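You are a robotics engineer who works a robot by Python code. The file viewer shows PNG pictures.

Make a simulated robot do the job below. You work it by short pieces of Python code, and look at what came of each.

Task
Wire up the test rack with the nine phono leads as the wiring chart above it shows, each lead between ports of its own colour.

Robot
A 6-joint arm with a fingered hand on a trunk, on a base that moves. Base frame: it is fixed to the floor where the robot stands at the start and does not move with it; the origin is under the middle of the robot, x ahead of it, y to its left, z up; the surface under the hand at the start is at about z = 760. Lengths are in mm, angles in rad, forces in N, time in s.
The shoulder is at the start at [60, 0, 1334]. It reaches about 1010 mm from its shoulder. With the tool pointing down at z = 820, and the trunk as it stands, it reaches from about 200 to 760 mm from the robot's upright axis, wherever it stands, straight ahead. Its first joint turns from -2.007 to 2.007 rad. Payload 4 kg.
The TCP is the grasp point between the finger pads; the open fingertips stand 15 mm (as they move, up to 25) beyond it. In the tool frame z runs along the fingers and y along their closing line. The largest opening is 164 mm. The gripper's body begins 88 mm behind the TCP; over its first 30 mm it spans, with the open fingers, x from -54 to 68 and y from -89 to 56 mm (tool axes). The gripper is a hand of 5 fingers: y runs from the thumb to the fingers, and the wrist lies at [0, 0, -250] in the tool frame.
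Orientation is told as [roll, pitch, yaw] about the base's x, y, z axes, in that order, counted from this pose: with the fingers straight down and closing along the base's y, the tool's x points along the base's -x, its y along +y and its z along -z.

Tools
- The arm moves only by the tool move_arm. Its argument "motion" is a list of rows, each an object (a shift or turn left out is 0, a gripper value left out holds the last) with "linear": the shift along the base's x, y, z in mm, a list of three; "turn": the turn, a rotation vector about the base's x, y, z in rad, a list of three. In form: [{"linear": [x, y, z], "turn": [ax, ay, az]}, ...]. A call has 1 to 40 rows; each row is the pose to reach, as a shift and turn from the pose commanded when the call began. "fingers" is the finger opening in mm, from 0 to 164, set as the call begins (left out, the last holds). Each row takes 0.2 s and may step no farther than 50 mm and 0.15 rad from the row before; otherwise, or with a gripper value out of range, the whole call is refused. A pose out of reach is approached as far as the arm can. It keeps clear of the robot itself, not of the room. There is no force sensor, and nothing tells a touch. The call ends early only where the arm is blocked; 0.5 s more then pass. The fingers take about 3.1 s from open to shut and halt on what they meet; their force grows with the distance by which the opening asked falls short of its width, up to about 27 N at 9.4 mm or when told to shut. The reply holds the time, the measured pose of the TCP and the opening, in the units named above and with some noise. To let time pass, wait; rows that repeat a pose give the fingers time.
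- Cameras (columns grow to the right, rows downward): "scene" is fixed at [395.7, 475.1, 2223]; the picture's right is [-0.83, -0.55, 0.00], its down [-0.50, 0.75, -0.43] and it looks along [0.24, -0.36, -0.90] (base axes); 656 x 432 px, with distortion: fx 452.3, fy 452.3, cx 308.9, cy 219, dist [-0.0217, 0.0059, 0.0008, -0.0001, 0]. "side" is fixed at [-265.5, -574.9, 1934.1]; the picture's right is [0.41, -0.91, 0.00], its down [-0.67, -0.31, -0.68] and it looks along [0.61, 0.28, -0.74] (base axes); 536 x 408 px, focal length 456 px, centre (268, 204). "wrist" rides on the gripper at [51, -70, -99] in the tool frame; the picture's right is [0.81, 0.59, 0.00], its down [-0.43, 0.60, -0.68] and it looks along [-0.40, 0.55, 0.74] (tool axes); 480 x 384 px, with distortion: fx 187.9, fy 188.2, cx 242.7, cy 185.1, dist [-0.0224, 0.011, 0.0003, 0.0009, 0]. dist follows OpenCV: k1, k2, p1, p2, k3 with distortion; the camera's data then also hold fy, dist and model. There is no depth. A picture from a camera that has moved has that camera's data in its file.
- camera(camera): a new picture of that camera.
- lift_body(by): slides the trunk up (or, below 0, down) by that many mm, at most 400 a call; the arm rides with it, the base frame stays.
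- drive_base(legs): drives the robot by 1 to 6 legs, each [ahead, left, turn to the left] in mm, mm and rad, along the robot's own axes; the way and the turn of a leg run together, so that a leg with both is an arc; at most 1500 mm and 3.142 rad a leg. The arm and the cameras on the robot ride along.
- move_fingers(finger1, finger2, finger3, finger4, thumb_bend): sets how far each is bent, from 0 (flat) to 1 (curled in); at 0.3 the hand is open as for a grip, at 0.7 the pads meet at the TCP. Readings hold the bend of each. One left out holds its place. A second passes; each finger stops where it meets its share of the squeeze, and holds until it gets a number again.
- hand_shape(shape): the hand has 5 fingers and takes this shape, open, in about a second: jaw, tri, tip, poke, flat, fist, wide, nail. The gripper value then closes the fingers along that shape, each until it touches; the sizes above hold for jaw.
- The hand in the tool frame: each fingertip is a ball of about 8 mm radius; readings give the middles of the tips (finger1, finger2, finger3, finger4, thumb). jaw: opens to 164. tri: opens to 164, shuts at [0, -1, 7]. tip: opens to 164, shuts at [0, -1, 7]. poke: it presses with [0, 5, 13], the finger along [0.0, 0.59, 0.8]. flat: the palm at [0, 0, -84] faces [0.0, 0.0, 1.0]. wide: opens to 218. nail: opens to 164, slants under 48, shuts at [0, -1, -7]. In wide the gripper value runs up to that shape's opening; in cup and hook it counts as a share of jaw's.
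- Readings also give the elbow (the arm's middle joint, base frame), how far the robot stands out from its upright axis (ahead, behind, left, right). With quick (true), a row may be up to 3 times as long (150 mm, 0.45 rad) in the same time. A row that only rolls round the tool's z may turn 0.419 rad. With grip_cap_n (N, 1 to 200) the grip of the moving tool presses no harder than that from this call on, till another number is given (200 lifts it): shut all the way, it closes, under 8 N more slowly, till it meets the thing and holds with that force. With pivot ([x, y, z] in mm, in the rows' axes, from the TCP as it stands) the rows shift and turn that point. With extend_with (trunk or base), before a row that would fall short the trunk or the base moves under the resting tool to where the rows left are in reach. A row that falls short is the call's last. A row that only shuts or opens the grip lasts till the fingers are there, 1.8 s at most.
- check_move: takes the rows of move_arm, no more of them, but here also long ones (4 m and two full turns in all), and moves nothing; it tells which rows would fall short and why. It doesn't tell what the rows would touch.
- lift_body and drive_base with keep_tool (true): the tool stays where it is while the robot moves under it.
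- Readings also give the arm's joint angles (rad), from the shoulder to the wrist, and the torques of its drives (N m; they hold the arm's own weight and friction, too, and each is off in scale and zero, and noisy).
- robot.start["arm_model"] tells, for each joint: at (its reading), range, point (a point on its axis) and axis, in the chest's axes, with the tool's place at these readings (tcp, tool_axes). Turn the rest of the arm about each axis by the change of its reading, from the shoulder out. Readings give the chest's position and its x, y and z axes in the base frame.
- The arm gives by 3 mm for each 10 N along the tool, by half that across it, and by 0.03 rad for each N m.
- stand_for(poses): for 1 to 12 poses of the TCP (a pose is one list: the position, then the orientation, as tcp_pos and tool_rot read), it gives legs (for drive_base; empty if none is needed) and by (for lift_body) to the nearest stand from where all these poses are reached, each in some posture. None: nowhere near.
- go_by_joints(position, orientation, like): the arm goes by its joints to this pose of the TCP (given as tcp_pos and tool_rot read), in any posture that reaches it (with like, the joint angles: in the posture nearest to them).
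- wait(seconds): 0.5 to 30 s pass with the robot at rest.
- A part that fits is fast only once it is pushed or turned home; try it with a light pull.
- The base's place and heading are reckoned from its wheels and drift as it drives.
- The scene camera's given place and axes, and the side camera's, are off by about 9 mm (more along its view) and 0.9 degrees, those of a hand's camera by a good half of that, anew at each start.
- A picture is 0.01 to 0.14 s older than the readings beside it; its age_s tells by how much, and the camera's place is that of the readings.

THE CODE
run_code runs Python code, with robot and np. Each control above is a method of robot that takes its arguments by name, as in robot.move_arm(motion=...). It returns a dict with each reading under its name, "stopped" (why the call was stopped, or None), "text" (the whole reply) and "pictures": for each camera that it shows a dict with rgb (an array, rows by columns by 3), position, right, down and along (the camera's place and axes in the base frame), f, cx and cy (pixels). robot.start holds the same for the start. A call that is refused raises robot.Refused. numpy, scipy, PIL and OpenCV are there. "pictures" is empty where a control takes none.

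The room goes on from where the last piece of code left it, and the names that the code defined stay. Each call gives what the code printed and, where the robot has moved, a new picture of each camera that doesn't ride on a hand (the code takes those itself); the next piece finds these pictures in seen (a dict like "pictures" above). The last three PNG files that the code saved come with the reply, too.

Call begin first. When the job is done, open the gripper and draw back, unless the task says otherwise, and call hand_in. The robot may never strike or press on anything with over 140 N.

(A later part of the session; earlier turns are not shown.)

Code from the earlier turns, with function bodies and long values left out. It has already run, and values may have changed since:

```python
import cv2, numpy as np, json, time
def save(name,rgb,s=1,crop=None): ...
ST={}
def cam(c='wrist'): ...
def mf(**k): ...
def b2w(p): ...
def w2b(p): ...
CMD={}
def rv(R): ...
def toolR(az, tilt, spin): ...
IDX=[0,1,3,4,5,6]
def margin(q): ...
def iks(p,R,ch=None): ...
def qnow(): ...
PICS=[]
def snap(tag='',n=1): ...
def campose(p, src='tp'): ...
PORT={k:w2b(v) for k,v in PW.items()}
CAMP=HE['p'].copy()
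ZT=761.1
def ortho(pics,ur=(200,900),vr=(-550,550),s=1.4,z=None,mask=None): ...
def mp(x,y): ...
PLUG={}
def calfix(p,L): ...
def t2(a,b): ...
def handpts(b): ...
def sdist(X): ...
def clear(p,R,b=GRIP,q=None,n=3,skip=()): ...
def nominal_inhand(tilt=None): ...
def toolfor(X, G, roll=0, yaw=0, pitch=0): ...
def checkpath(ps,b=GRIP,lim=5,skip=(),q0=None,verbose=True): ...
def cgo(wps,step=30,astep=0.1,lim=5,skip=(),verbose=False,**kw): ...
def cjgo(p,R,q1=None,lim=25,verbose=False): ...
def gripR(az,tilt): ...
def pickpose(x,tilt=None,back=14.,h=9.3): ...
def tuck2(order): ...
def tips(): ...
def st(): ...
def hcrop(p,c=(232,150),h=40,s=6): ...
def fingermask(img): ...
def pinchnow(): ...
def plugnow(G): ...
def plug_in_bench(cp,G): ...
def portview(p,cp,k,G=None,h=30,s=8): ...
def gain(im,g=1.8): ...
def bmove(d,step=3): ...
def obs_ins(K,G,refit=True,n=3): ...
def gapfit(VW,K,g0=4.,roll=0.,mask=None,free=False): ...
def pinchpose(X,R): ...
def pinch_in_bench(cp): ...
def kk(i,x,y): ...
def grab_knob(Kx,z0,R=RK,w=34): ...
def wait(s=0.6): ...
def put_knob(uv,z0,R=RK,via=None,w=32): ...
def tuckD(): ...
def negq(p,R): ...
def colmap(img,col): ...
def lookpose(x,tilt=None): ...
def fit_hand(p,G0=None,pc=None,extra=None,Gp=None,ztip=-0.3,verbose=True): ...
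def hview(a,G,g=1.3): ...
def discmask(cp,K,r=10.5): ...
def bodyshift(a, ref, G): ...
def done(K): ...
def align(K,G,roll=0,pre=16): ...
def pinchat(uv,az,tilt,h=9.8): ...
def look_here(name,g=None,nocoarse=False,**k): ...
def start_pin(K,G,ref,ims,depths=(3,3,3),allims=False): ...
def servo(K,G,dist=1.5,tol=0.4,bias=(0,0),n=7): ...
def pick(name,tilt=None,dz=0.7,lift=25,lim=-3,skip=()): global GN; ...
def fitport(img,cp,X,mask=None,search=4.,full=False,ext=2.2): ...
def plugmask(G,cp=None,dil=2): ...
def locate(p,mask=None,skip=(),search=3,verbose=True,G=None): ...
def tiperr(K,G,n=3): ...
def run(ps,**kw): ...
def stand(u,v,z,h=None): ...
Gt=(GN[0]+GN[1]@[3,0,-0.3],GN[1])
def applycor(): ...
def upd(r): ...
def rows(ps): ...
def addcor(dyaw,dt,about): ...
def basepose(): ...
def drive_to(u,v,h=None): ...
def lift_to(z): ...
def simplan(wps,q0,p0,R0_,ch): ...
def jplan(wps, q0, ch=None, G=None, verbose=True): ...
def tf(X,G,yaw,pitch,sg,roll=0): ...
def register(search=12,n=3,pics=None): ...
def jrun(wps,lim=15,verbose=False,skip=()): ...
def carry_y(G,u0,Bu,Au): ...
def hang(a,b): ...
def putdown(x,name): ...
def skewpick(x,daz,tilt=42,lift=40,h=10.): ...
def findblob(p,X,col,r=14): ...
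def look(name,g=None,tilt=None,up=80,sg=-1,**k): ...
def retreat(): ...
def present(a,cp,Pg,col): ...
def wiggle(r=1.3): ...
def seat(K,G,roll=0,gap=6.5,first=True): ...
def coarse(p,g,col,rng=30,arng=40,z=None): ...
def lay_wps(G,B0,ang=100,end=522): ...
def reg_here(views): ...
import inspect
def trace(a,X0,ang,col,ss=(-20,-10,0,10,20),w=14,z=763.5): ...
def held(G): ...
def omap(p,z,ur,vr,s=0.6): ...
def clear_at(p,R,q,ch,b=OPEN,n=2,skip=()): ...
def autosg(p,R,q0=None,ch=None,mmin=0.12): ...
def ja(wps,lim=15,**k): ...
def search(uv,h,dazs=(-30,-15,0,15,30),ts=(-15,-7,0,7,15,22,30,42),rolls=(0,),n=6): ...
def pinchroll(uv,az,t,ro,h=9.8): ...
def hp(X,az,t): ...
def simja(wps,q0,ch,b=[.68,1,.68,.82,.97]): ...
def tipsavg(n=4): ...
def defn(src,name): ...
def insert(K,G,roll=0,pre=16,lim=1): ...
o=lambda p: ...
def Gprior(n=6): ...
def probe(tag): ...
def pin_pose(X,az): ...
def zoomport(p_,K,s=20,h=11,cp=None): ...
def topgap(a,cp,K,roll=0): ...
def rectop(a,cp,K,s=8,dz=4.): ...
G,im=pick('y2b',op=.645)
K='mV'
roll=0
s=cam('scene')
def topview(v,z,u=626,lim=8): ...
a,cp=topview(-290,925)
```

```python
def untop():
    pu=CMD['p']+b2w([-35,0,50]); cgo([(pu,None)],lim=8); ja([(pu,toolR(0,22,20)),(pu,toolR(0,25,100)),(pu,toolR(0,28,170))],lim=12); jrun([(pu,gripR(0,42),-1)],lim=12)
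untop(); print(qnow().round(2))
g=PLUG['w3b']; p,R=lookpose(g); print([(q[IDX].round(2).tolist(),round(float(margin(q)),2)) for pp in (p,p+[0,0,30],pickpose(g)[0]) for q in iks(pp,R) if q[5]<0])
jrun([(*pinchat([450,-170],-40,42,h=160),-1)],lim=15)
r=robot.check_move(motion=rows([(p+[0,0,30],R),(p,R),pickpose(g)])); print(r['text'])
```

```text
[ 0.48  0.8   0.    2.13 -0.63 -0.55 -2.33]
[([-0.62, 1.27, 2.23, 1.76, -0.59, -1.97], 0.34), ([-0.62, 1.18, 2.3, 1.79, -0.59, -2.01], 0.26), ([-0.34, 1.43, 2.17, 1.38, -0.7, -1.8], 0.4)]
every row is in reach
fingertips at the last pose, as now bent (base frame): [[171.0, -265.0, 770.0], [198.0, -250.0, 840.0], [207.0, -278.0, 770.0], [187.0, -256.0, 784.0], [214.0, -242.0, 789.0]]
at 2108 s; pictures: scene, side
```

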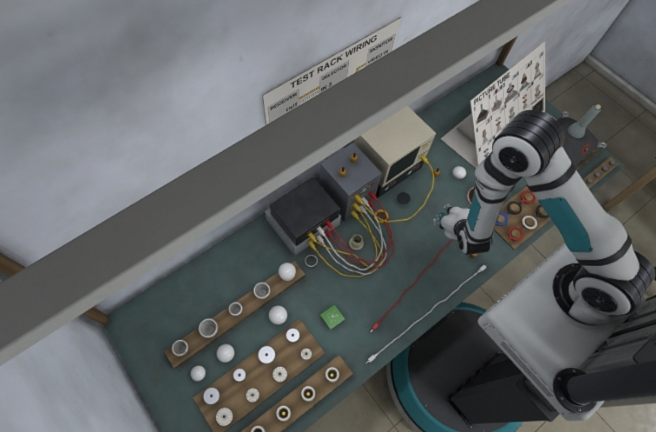

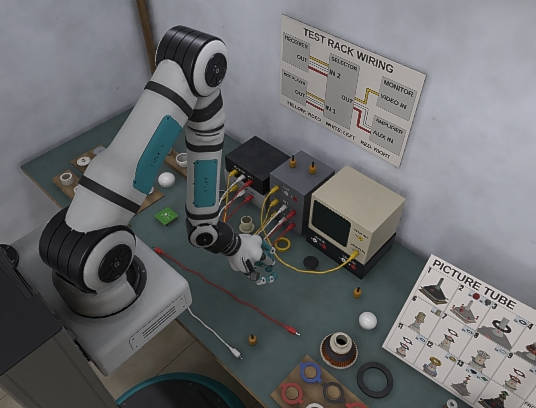

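```python
im=look('w3b',up=35,rng=12,arng=16); st(); save('a.png',im)
save('b.png',ortho([PICS[-1]],ur=(231,380),vr=(-279,-130),s=4,z=ZT))
```

```text
w3b [ 263.322 -205.651   -1.575] -90.2 was [ 265.    -205.      -1.571] 3.6 1
[(-0.2, 'table', 17), (14.4, 'knob3', 49), (134.8, 'board4', 53)]
bend [0.64, 1.0, 0.64, 0.82, 0.97] f1,f3 [19.1, -6.2, 6.1] [-11.8, 15.8, 7.6] err [0.  1.2 0.9] [1. 1. 3.]
at 2112 s; pictures: scene, side, a.png, b.png
```

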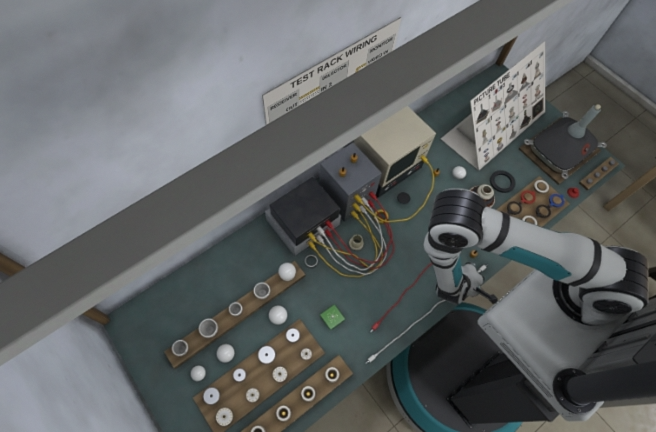

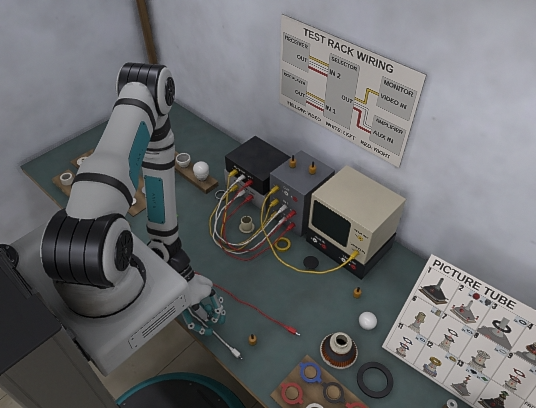

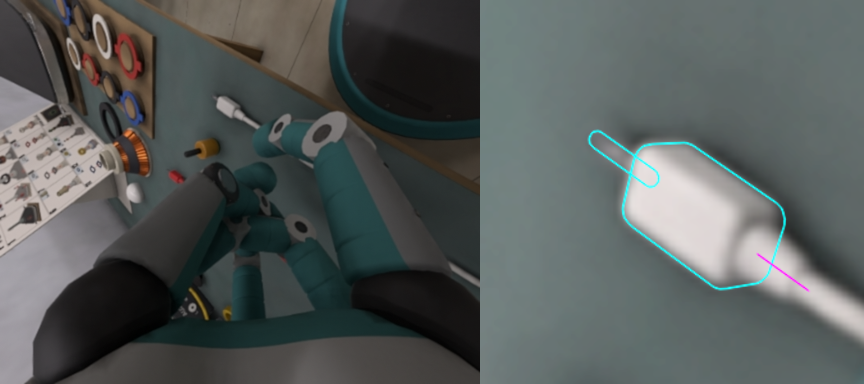

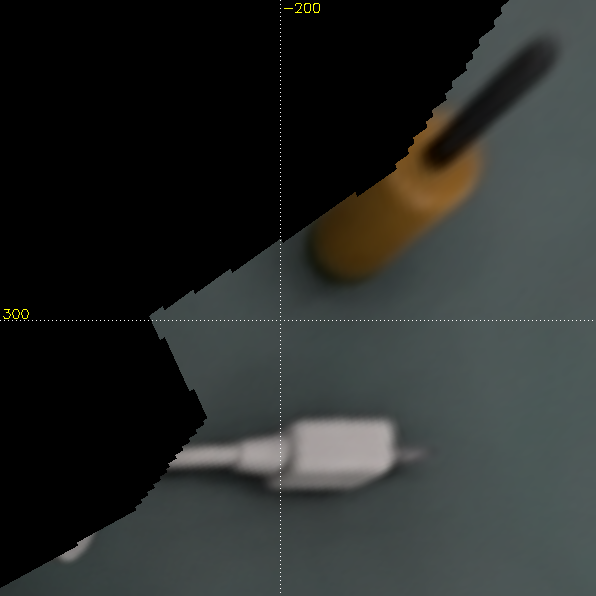

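```python
src=inspect.getsource(insert).replace("    P=plug_in_bench(cp,G); e=","    if np.linalg.norm(tipof(G)-tipof(G0))>2.2: print('refit far',(tipof(G)-tipof(G0)).round(1)); save('c.png',np.hstack([gain(portview(a,cp,K,g,h=24,s=8),1.6) for g in (G,G0)])); G=G0\n    P=plug_in_bench(cp,G); e=")
defn(src,'insert')
G,im=pick('w3b')
K='aL'; roll=0
cgo([(CMD['p']+b2w([0,0,50]),None),(CMD['p']+b2w([15,5,110]),None)],step=15,lim=8)
jrun([tf([400,-200,930],G,-62,0,-1),tf([540,-160,900],G,-20,0,-1),tf([610,-135,870],G,-3,0,-1),tf(PORT[K]+[-55,0,35],G,0,0,-1,roll)],lim=8); wait(); held(G)
print([clear(*toolfor(PORT[K]+[-d,0,0],G,roll),ST['bend'],n=3) for d in (30,6)])
a=snap('x',2); save('b.png',a['rgb'],1.5); s=cam('scene'); save('a.png',s['rgb'],3,(310,130,510,380))
```

```text
tips down [[243.1, -199.4, 770.1], [285.9, -199.2, 769.8]]
off -1.5 turn 5.2 0.67 0.69
off -0.6 turn 1.8 0.68 0.68
bend [0.68, 1.0, 0.68, 0.82, 0.94] f1,f3 [11.5, -6.1, 7.6] [-8.5, 9.5, 7.6] err [1.7 0.6 2.2] [4. 3. 8.]
inhand: pinch at [-17.81   1.09   4.09] rpy [-2.2  1.7  1.2] tip [20.1  -0.79 -1.04] px [223.39 137.57] rms 4.0
[[(18.7, 'disc', 17), (32.6, 'table', 17), (34.2, 'yring', 47)], [(18.2, 'mon', 59), (21.7, 'disc', 16), (31.7, 'ci1R', 41)]]
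at 2135 s; pictures: scene, side, c.png, b.png, a.png
```

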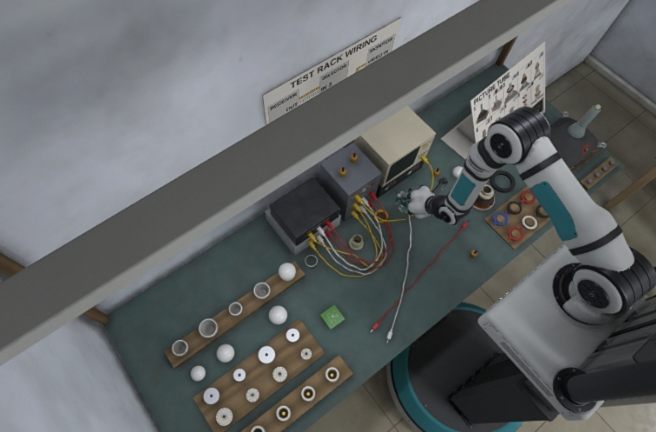

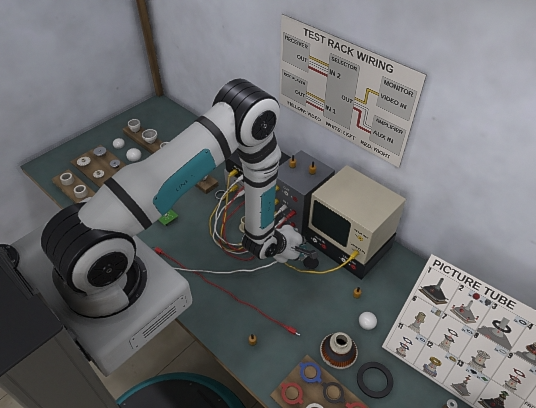

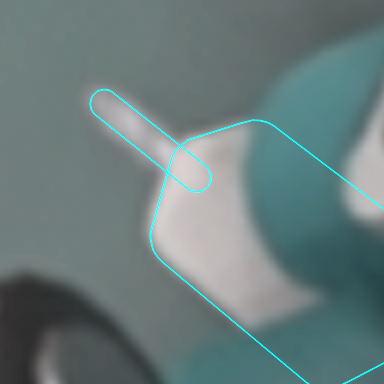

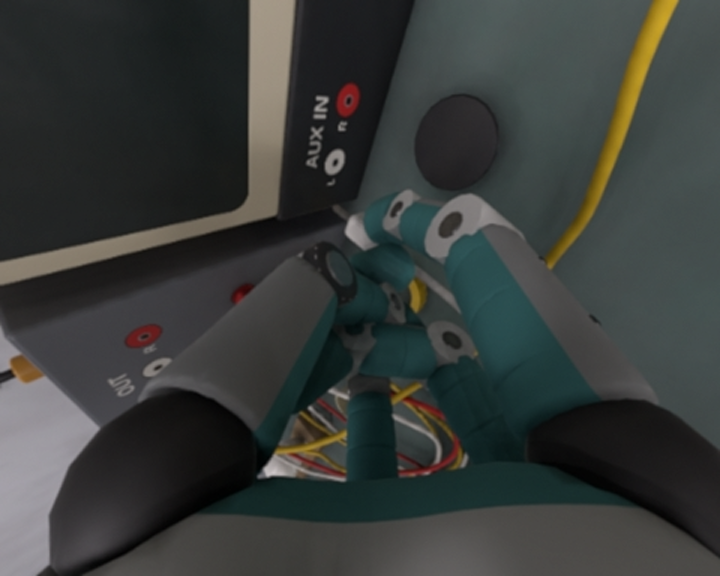

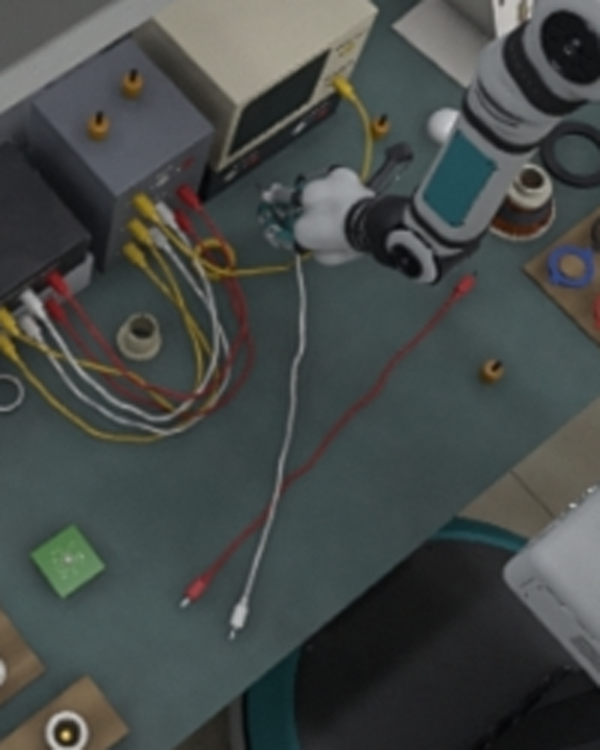

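```python
cgo([toolfor([640,-150,890],G,0),toolfor([648,-195,915],G,0),toolfor([635,-145,865],G,0),toolfor(PORT[K]+[-50,0,35],G,0)],step=15,lim=8); wait(); held(G)
s=cam('scene'); save('b.png',s['rgb'],3,(310,130,510,380))
insert(K,G,0)
```

```text
loc [ 0.9   0.77 -0.13] [-0.1  1.8 -0.1] [('oR', 0.05, np.float64(0.07)), ('aL', 0.08, np.float64(0.04)), ('aR', 0.11, np.float64(0.06))]
inhand: pinch at [-17.87   0.26   4.96] rpy [-3.9 -1.2  0.8] tip [20.82 -0.6  -0.12] px [221.84 137.51] rms 8.6
bias [0.18 0.37]
servo 1 [-0.13 -0.05 -0.11]
tip [0.5 0.3 0.8] sh [0. 0.] dep 0.5 dT -0.1 | tip [ 3.3  0.9 -0.1] sh [ 0.5  -0.25] dep 2.7 dT -0.9 | tip [ 5.3  0.8 -0. ] sh [1.25 0.25] dep 4.0 dT -1.5
tip [7.  0.6 0.1] sh [1.25 0.5 ] dep 5.7 dT -0.0 | tip [9.1 0.5 0.3] sh [1.75 1.  ] dep 7.1 dT -1.3
behind [-38.3  -0.1   0.3] | [-38.    0.2   0.1] F3 s17 | [-36.8  -0.3  -0.2] F6 s17 | [-32.6   0.9   2.5] F7 s15 | [-29.4   0.2   3. ] F5 s16 | [-28.7   0.1   3.5] F6 s16
gap -0.90 roll 8.0 pitch -1.5 yaw -0.7 rms 8.6
at 2170 s; pictures: scene, side, b.png, c.png, a.png
```

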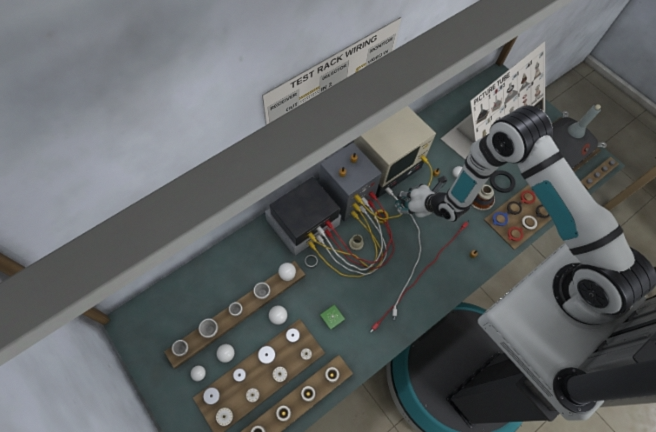

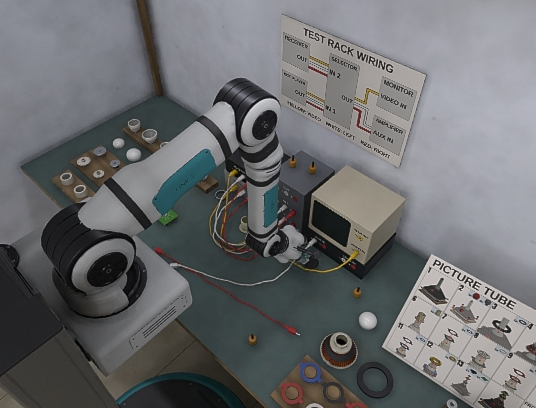

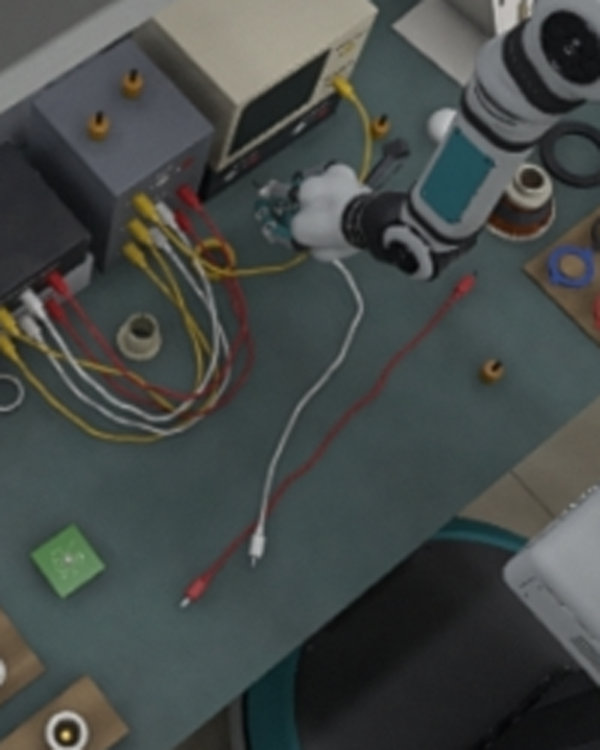

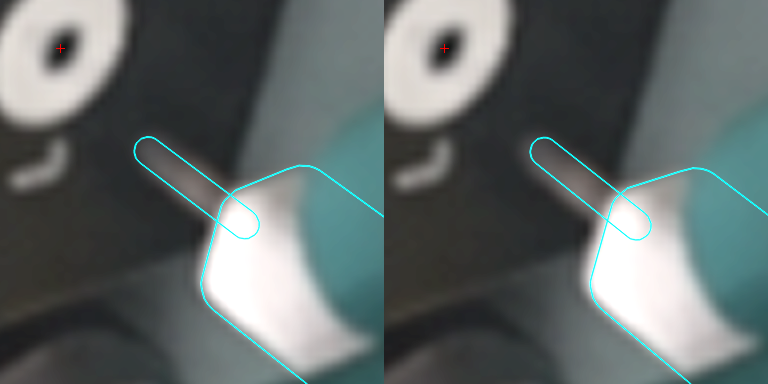

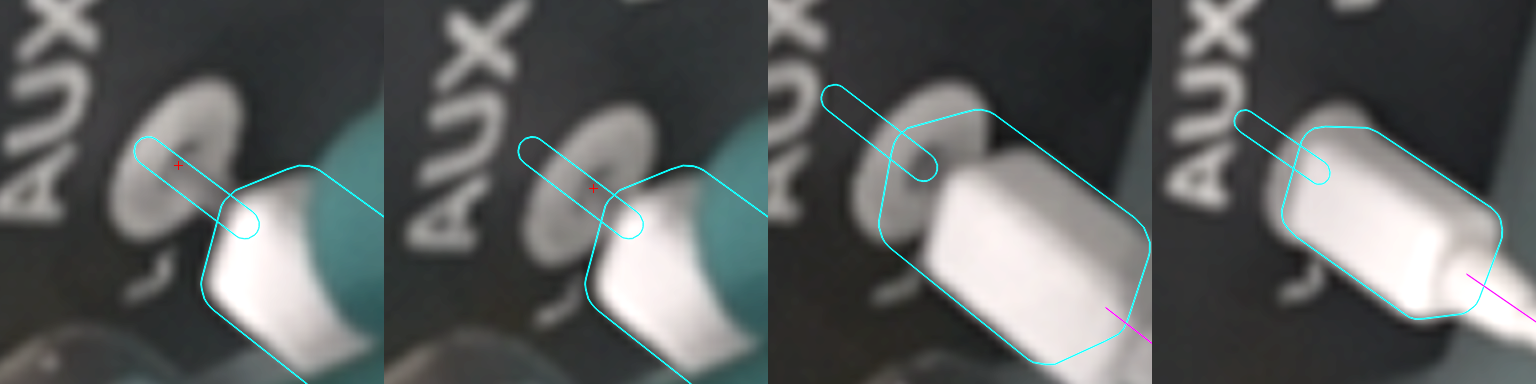

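```python
cgo([(CMD['p']+b2w([-15,0,70]),None)],lim=0)
jrun([(*pinchat([500,-60],20,42,h=200),-1),(*pinchat([430,40],75,42,h=170),-1)],lim=15)
im=look('w3a',g=np.array([333,135,np.radians(128)]),up=50,rng=20,arng=24); st(); save('a.png',im)
save('b.png',ortho([PICS[-1]],ur=(281,420),vr=(71,260),s=5,z=764))
print([(q[IDX].round(2).tolist(),round(float(margin(q)),2)) for q in iks(*pickpose(PLUG['w3a']))])
```

```text
w3a [330.541 133.249   2.363] 135.4 was [333.    135.      2.234] 3.9 1
[(-0.2, 'table', 17), (121.2, 'coV', 117), (122.9, 'pcb', 7)]
bend [0.64, 1.0, 0.64, 0.83, 0.95] f1,f3 [19.6, -6.7, 6.1] [-10.7, 16.2, 6.2] err [1.5 2.  0.6] [-3.  1.  1.]
[([-0.29, 1.36, 1.75, 1.06, 0.75, 0.66], 0.67), ([-0.29, 1.36, 1.75, -2.09, -0.75, -2.48], 0.52)]
at 2178 s; pictures: scene, side, a.png, b.png
```

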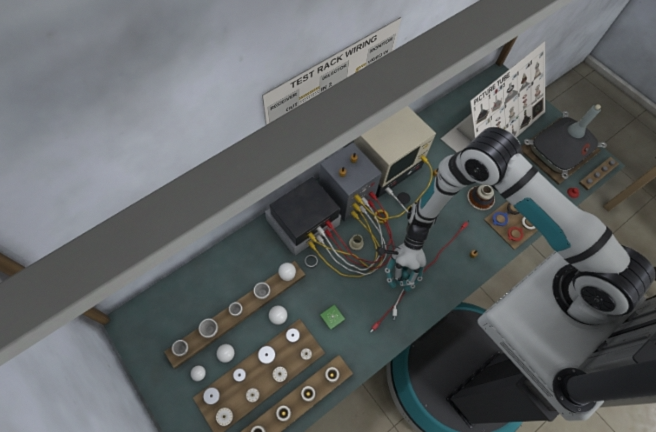

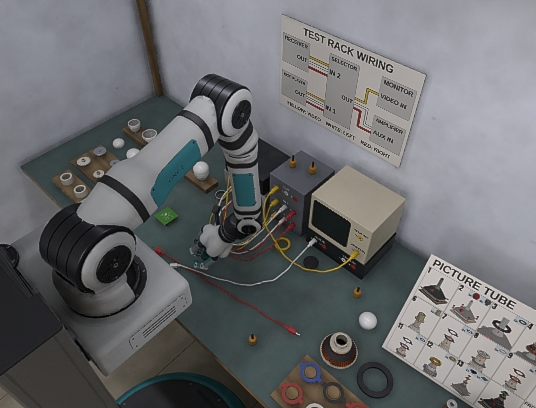

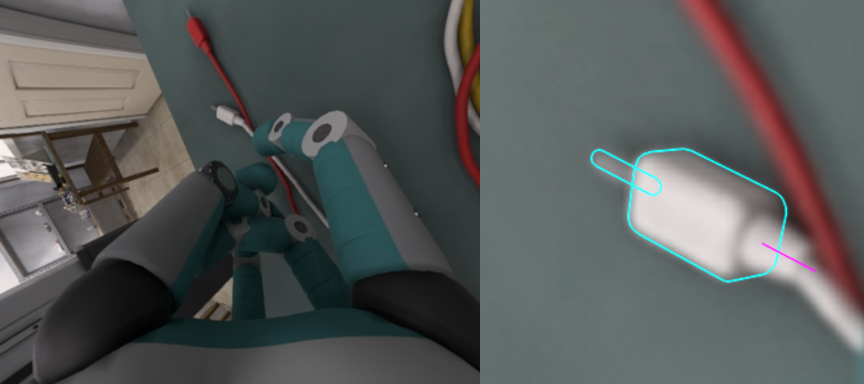

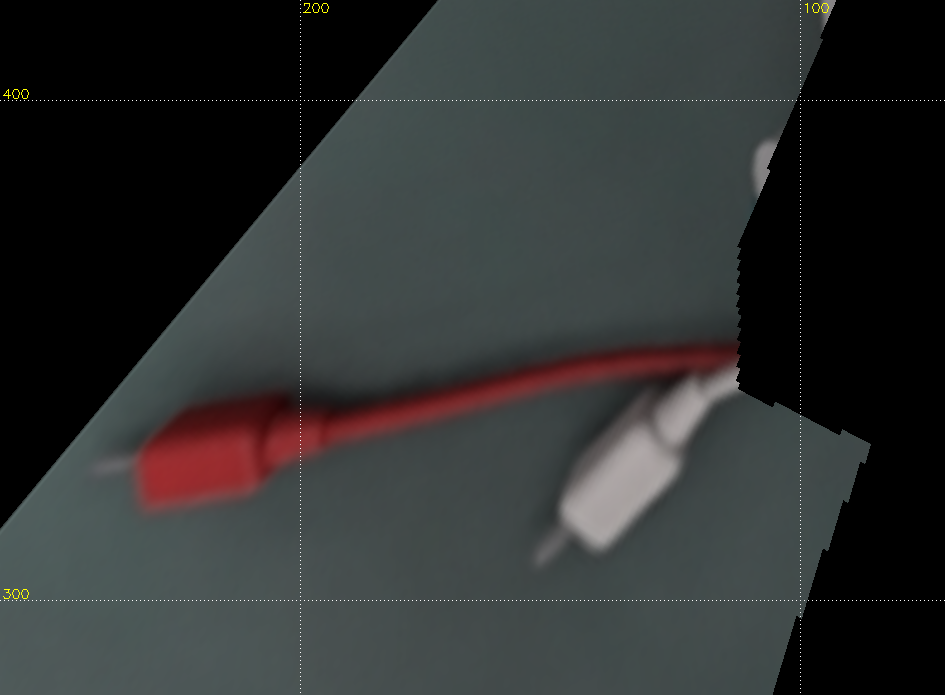

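```python
cgo([(CMD['p']+[0,0,30],None)],lim=10)
im=look('r2a',g=np.array([333,214,np.radians(100)]),up=30,rng=12,arng=16); save('a.png',im)
G,im=pick('r2a',lift=12)
W=[pickpose(np.array([u_,v_,np.radians(a_)])) for u_,v_,a_ in ((365,214,86),(400,208,72))]
cgo([(p+[0,0,10],R) for p,R in W],step=10,lim=3); p,R=W[-1]; cgo([(p+[0,0,2.5],R)],lim=-1,step=4); wait()
mf(finger1=.66,finger3=.66); mf(finger1=.63,finger3=.63); cgo([(p+[0,0,30],R)],lim=-1,step=8); cgo([(p+[0,0,80],R)],lim=10); PLUG['r2a']=np.array([401,211,np.radians(72)])
im=look('w3a',up=30,rng=15,arng=24); save('c.png',im)
save('b.png',ortho([PICS[-1]],ur=(281,420),vr=(71,260),s=5,z=764))
```

```text
r2a [332.319 212.764   1.751] 100.3 was [333.    214.      1.745] 2.5 1
[(-0.2, 'table', 17), (73.5, 'pcb', 14), (141.9, 'board3', 17)]
tips down [[354.0, 213.9, 771.1], [313.2, 205.2, 771.6]]
off -0.8 turn 2.9 0.68 0.68
bend [0.68, 1.0, 0.68, 0.82, 0.97] f1,f3 [10.8, -5.8, 6.3] [-7.5, 9.0, 6.5] err [-0.   0.4 -0.2] [-6.  5.  5.]
inhand: pinch at [-12.85   0.16   5.  ] rpy [2.7 0.9 2.5] tip [14.34  0.87 -0.54] px [227.51 143.65] rms 3.3
w3a [336.934 134.512   2.681] 153.6 was [330.541 133.249   2.363] 4.2 4
[(-0.2, 'table', 17), (87.0, 'coV', 117), (101.4, 'pcb', 5)]
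at 2205 s; pictures: scene, side, a.png, c.png, b.png
```

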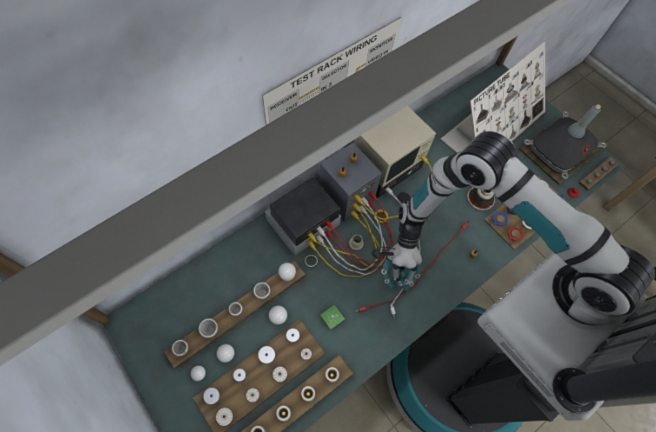

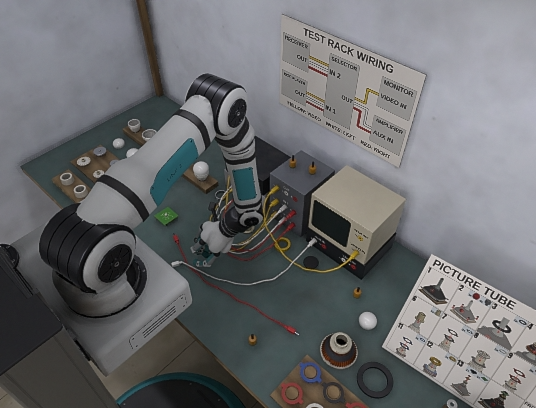

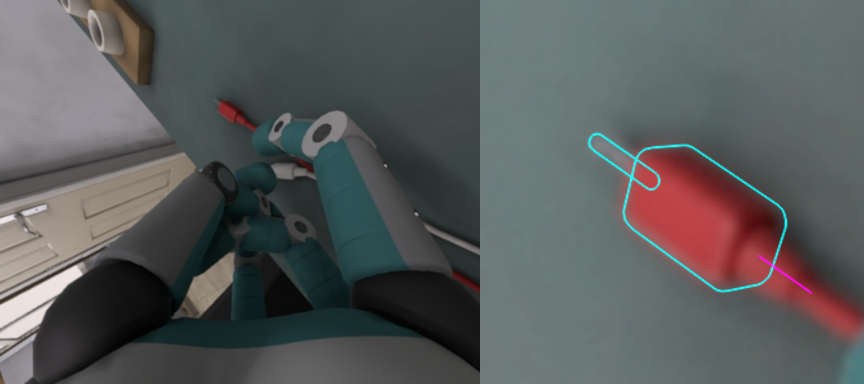

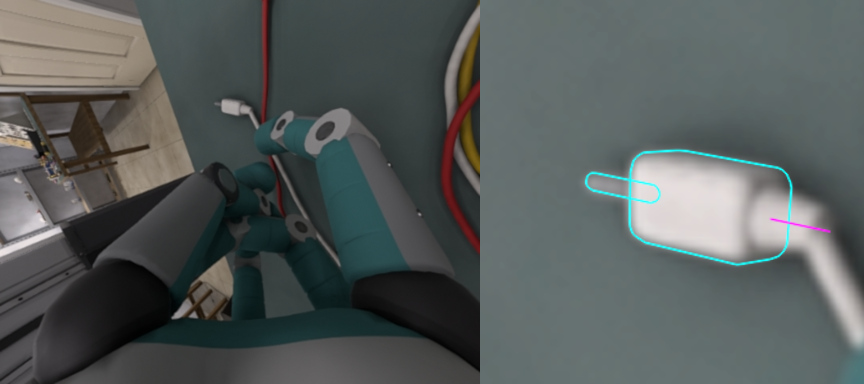

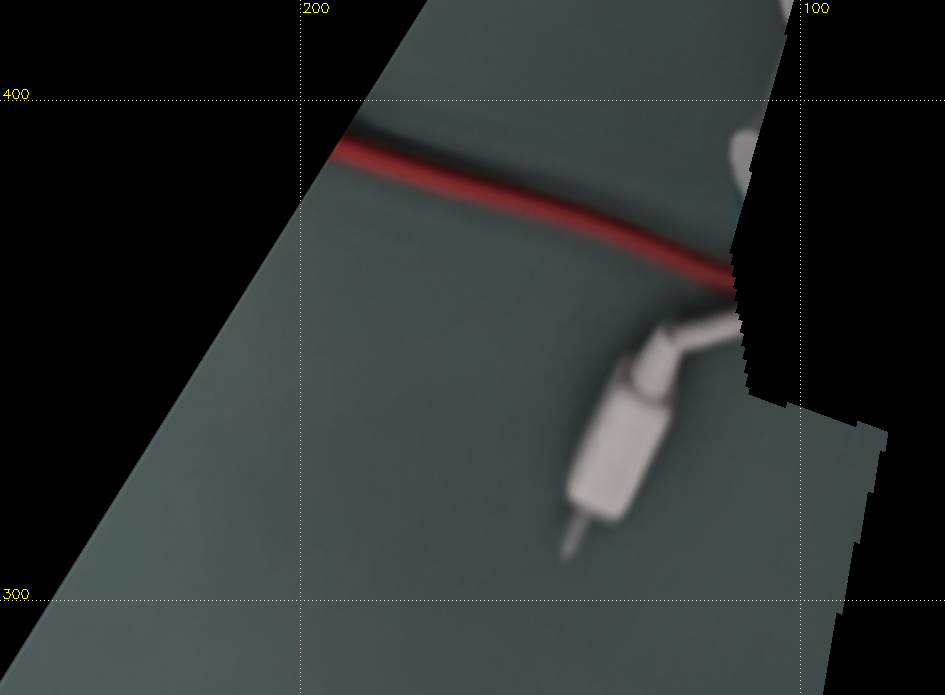

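```python
print([(q[IDX].round(2).tolist(),round(float(margin(q)),2)) for q in iks(*pickpose(PLUG['w3a']))])
p,R=pickpose(PLUG['w3a']); cgo([(p+[0,0,45],R)],lim=10)
G,im=pick('w3a')
K='oL'; roll=16
print([clear(*toolfor(PORT[K]+[-d,0,0],G,roll),ST['bend'],n=2) for d in (30,6)])
cgo([(CMD['p']+b2w([15,-15,60]),None)],step=15)
jrun([tf([410,70,920],G,100,0,-1),tf([490,20,965],G,45,0,-1),tf([575,-8,985],G,8,0,-1,roll),tf(PORT[K]+[-55,0,35],G,0,0,-1,roll)],lim=8); wait(); held(G)
a=snap('x',2); save('b.png',a['rgb'],1.5); s=cam('scene'); save('a.png',s['rgb'],3,(310,130,510,380))
```

```text
[([-0.36, 1.39, 1.61, 0.73, 0.84, 0.78], 0.58), ([-0.36, 1.39, 1.61, -2.41, -0.84, -2.37], 0.45)]
tips down [[350.8, 154.4, 770.7], [331.2, 116.6, 770.1]]
off 0.1 turn 2.0 0.68 0.68
bend [0.68, 1.0, 0.68, 0.82, 0.97] f1,f3 [11.0, -4.4, 7.3] [-8.8, 8.5, 5.9] err [-0.   0.3  0.3] [-2.  5.  1.]
inhand: pinch at [-14.23   0.06   4.84] rpy [0.6 1.3 0.9] tip [15.82  0.77 -0.78] px [226.44 142.4 ] rms 5.7
[[(9.4, 'coV', 49), (21.7, 'poV', 53)], [(7.4, 'poV', 51), (9.4, 'coV', 49)]]
at 2224 s; pictures: scene, side, c.png, b.png, a.png
```

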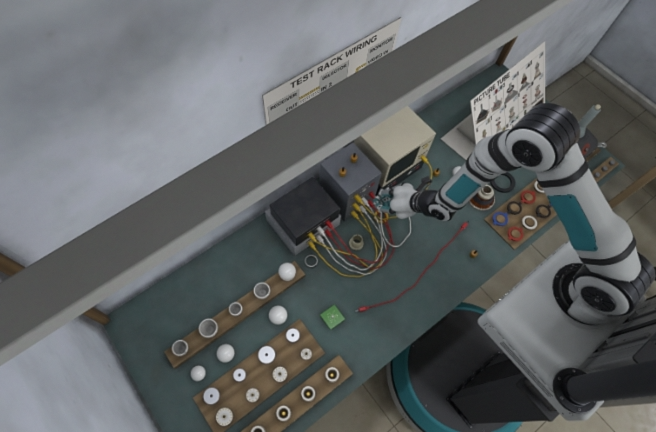

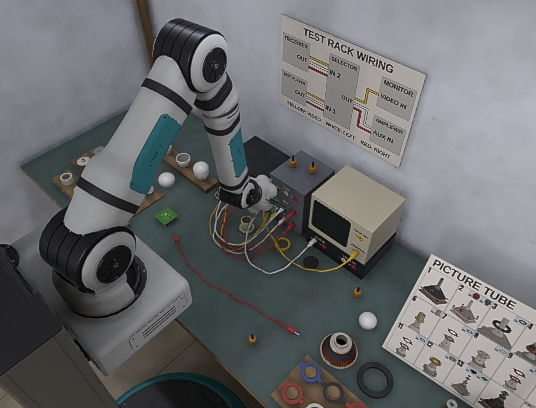

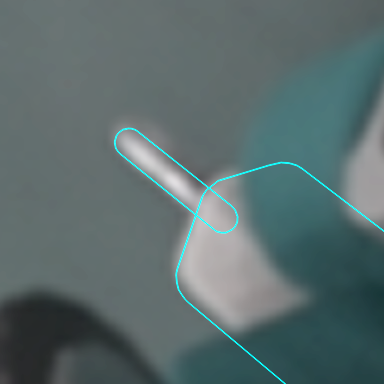

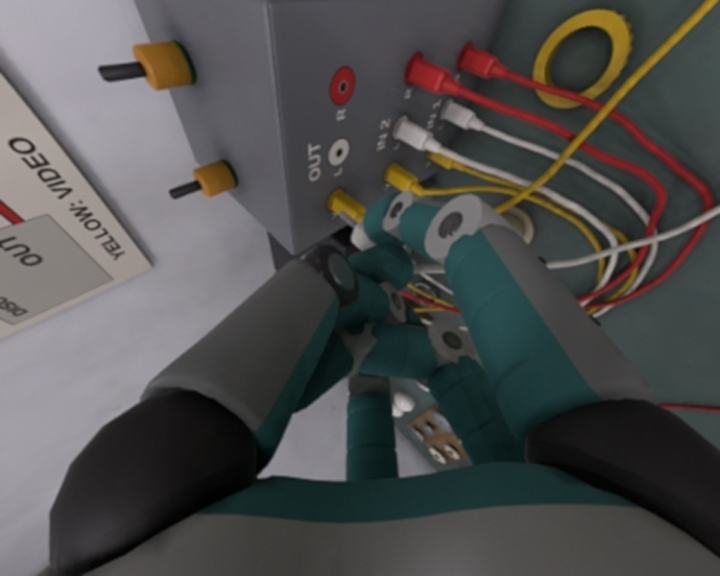

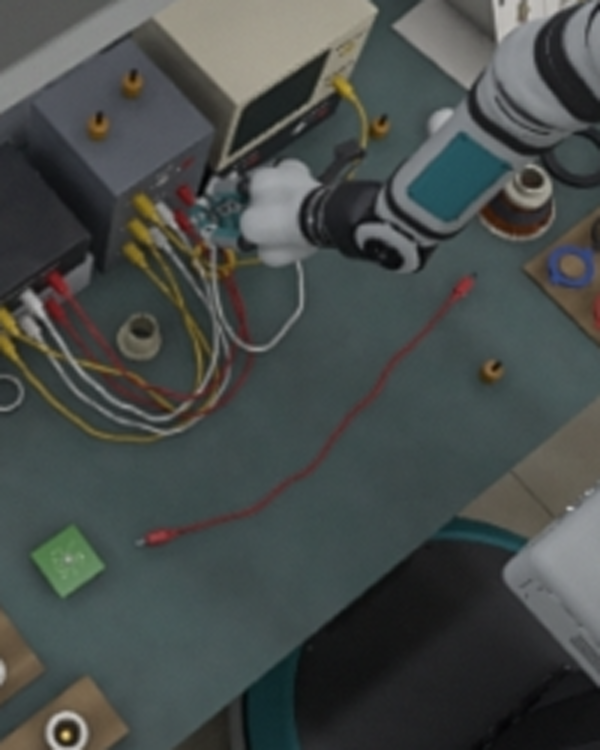

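```python
insert(K,G,roll); save('b.png',cam()['rgb'],1.5)
```

```text
loc [-0.23  0.24 -0.37] [ 0.2  0.3 -0.2] [('oL', 0.03, np.float64(0.05)), ('oR', 0.05, np.float64(0.07))]
inhand: pinch at [-14.29   0.09   4.16] rpy [-1.4 -0.  -0.2] tip [15.96 -0.39 -0.02] px [226.01 141.21] rms 5.0
bias [-0.56  0.11]
servo 1 [-0.13 -0.03  0.02]
tip [ 0.6 -0.1  1. ] sh [0.25 0.  ] dep 0.4 dT 0.4 | tip [ 2.9 -0.3  0.3] sh [0.5  0.25] dep 2.3 dT -0.2 | tip [ 4.6 -0.8  0.9] sh [1.25 1.  ] dep 3.0 dT -1.1
tip [ 7.7 -0.2  0.1] sh [1.25 1.25] dep 6.0 dT -0.3 | tip [ 9.2 -0.3 -0.3] sh [1.75 1.5 ] dep 6.9 dT -1.2
behind [-38.4   0.2   0.8] | [-38.3  -1.6   3.1] F4 s16 | [-35.1   0.    0.4] F5 s16 | [-33.8  -1.   -0. ] F6 s17 | wig | [-30.6  -1.    1.8] F6 s17 | [-29.   -0.8   1.7] F7 s17
gap -0.77 roll 9.9 pitch -2.5 yaw -0.7 rms 3.5
at 2257 s; pictures: scene, side, c.png, a.png, b.png
```

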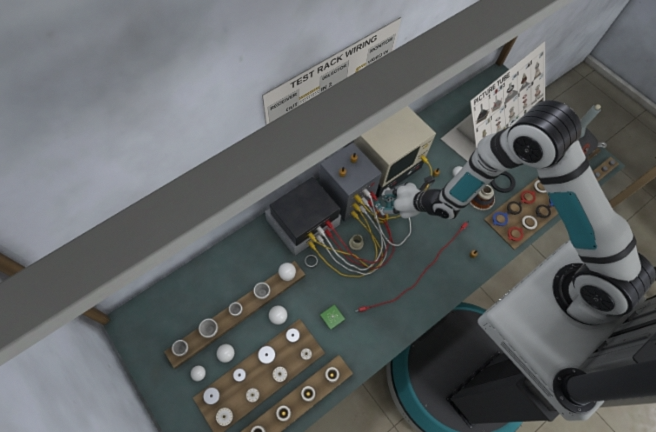

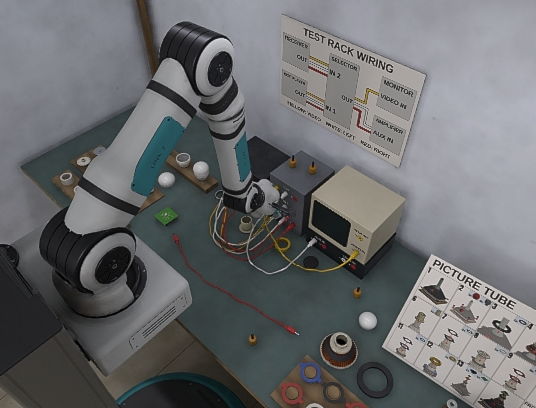

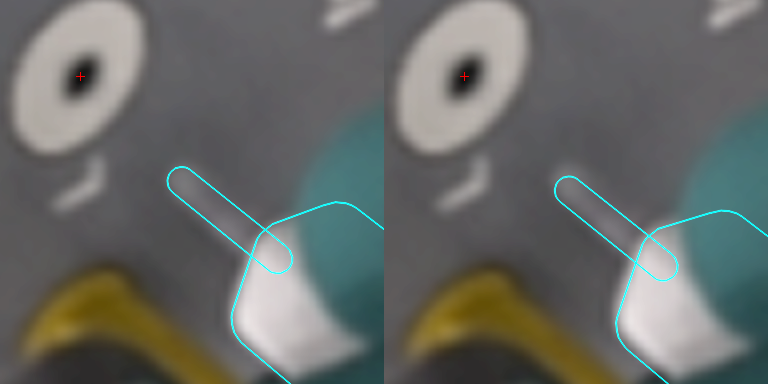

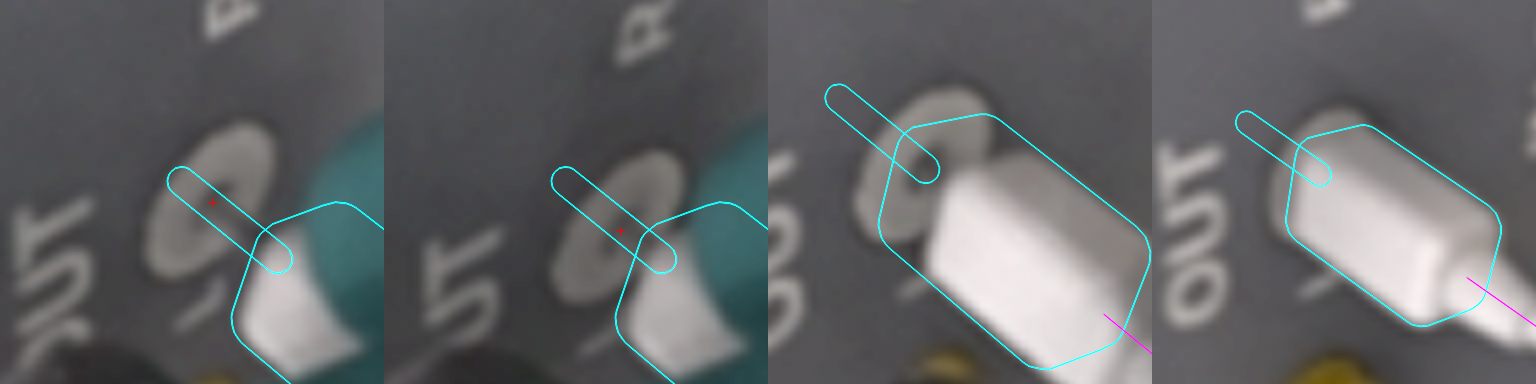

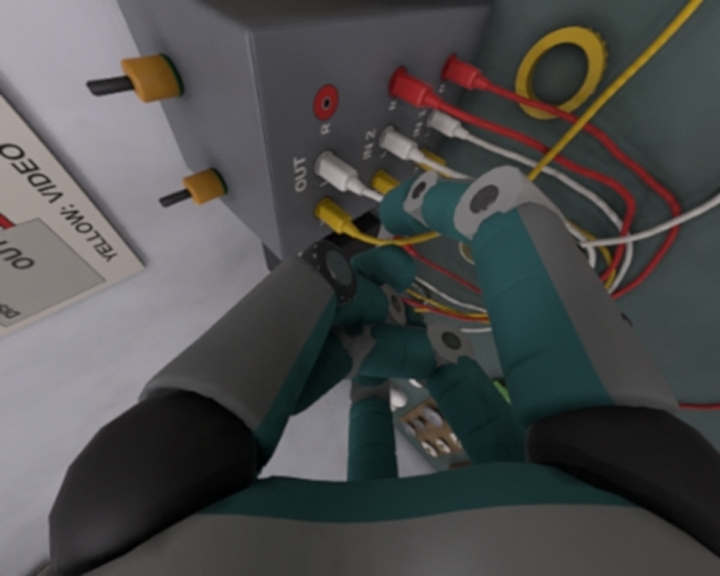

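```python
cgo([(CMD['p']+b2w([-25,0,50]),None)],lim=0)
jrun([(*pinchat([500,-160],-30,42,h=190),-1)],lim=15)
im=look('r2b',up=50,rng=15,arng=24); st(); save('a.png',im)
for roll in (6,10,16):
    print(roll,[clear(*toolfor(PORT['aR']+[-d,0,0],Gt,roll),[.68,1,.68,.82,.97],n=3) for d in (30,6)],clear(*toolfor(PORT['aR']+[-20,0,0],Gt,roll),[.64,1,.64,.82,.97],n=2),w2b((lambda p,R:p+R@CAMP)(*toolfor(PORT['aR']+[-6,0,0],Gt,roll))).round())
s=cam('side'); c=cam('scene'); save('b.png',np.hstack([cv2.resize(s['rgb'][200:320,260:380],None,fx=6,fy=6,interpolation=cv2.INTER_CUBIC),cv2.resize(c['rgb'][140:260,350:470],None,fx=6,fy=6,interpolation=cv2.INTER_CUBIC)]))
```

```text
r2b [ 414.282 -270.171   -1.406] -80.5 was [ 416.043 -272.011   -1.409] 2.9 1
[(-0.2, 'table', 17), (16.5, 'knob3', 4), (66.9, 'board4', 17)]
bend [0.64, 1.0, 0.64, 0.82, 0.96] f1,f3 [18.6, -6.4, 7.0] [-11.7, 16.4, 5.2] err [ 0.4 -0.4  1.3] [ 1.  2. -1.]
6 [[(5.3, 'caL', 49), (18.3, 'disc', 17), (21.8, 'paL', 53)], [(5.2, 'caL', 49), (5.2, 'paL', 51), (9.5, 'cmV', 118)]] [(0.9, 'caL', 50), (9.5, 'paL', 53)] [ 614. -252.  891.]
10 [[(7.3, 'caL', 49), (17.5, 'disc', 17), (19.9, 'cmV', 118)], [(1.4, 'cmV', 118), (6.4, 'paL', 51), (7.2, 'caL', 49)]] [(3.0, 'caL', 50), (9.7, 'paL', 53)] [ 614. -258.  885.]
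16 [[(10.3, 'caL', 49), (15.6, 'cmV', 118), (16.1, 'disc', 17)], [(-7.5, 'cmV', 118), (8.3, 'paL', 51), (10.3, 'caL', 49)]] [(5.6, 'caL', 51), (5.8, 'cmV', 118)] [ 614. -267.  875.]
at 2265 s; pictures: scene, side, a.png, b.png
```

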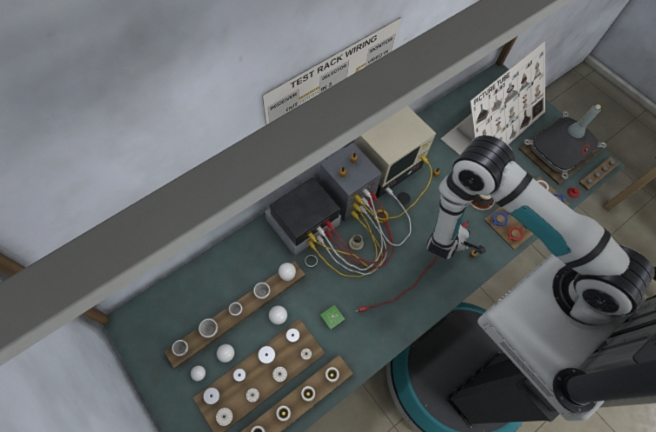

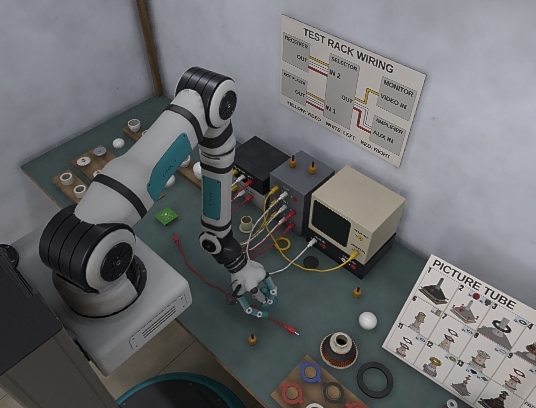

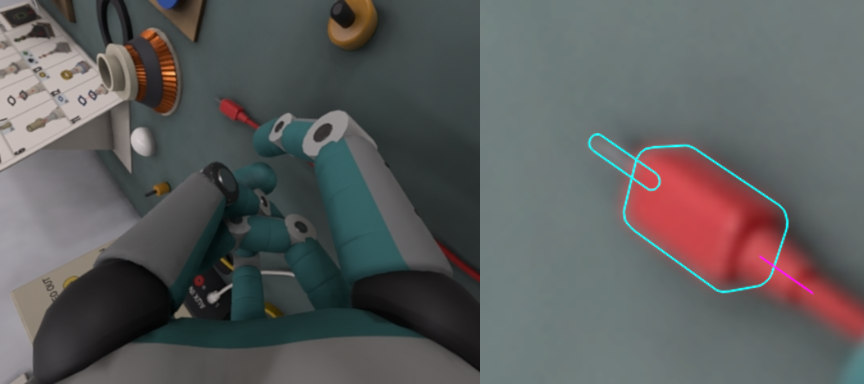

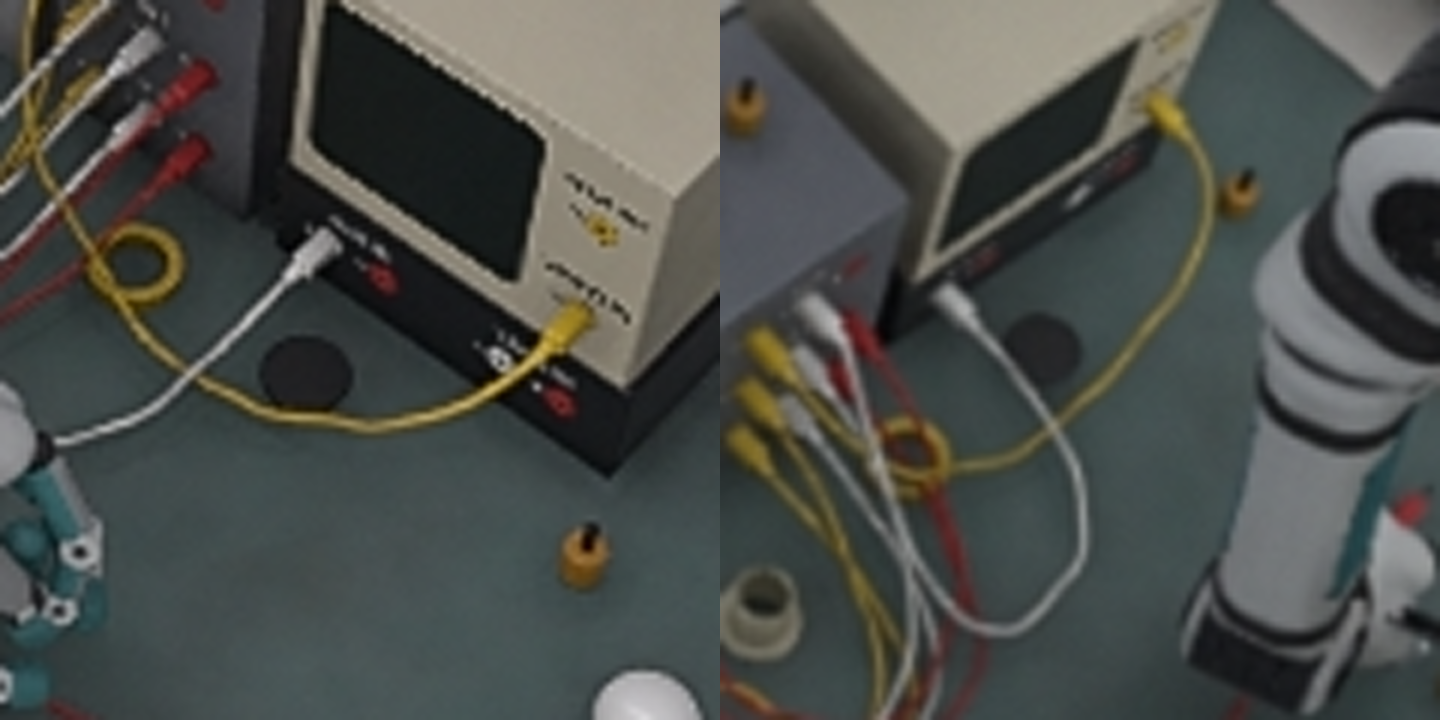

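```python
G,im=pick('r2b')
K='aR'; roll=7
cgo([(CMD['p']+b2w([10,0,90]),None)],step=15)
jrun([tf([510,-235,915],G,-45,0,-1),tf([615,-210,925],G,-10,0,-1),tf([630,-185,885],G,0,0,-1,roll),tf(PORT[K]+[-52,0,35],G,0,0,-1,roll)],lim=5); wait(); held(G)
print([clear(*toolfor(PORT[K]+[-d,0,0],G,roll),ST['bend'],n=3) for d in (30,6)])
a=snap('x',2); save('b.png',a['rgb'],1.5); s=cam('scene'); save('a.png',s['rgb'],3,(310,130,510,380))
```

```text
tips down [[393.4, -266.8, 771.5], [435.0, -259.3, 771.2]]
off 0.6 turn 1.5 0.69 0.68
bend [0.69, 1.0, 0.68, 0.82, 0.98] f1,f3 [10.0, -4.5, 7.1] [-9.1, 9.0, 6.6] err [0.4 1.2 1.6] [ 1.  2. -4.]
inhand: pinch at [-15.42   0.85   4.77] rpy [-1.9  1.4  2.6] tip [17.34  1.26 -0.81] px [224.95 141.85] rms 4.5
[[(4.8, 'caL', 49), (18.8, 'disc', 17), (20.3, 'paL', 53)], [(3.7, 'paL', 51), (4.7, 'caL', 49), (7.8, 'cmV', 118)]]
at 2283 s; pictures: scene, side, c.png, b.png, a.png
```

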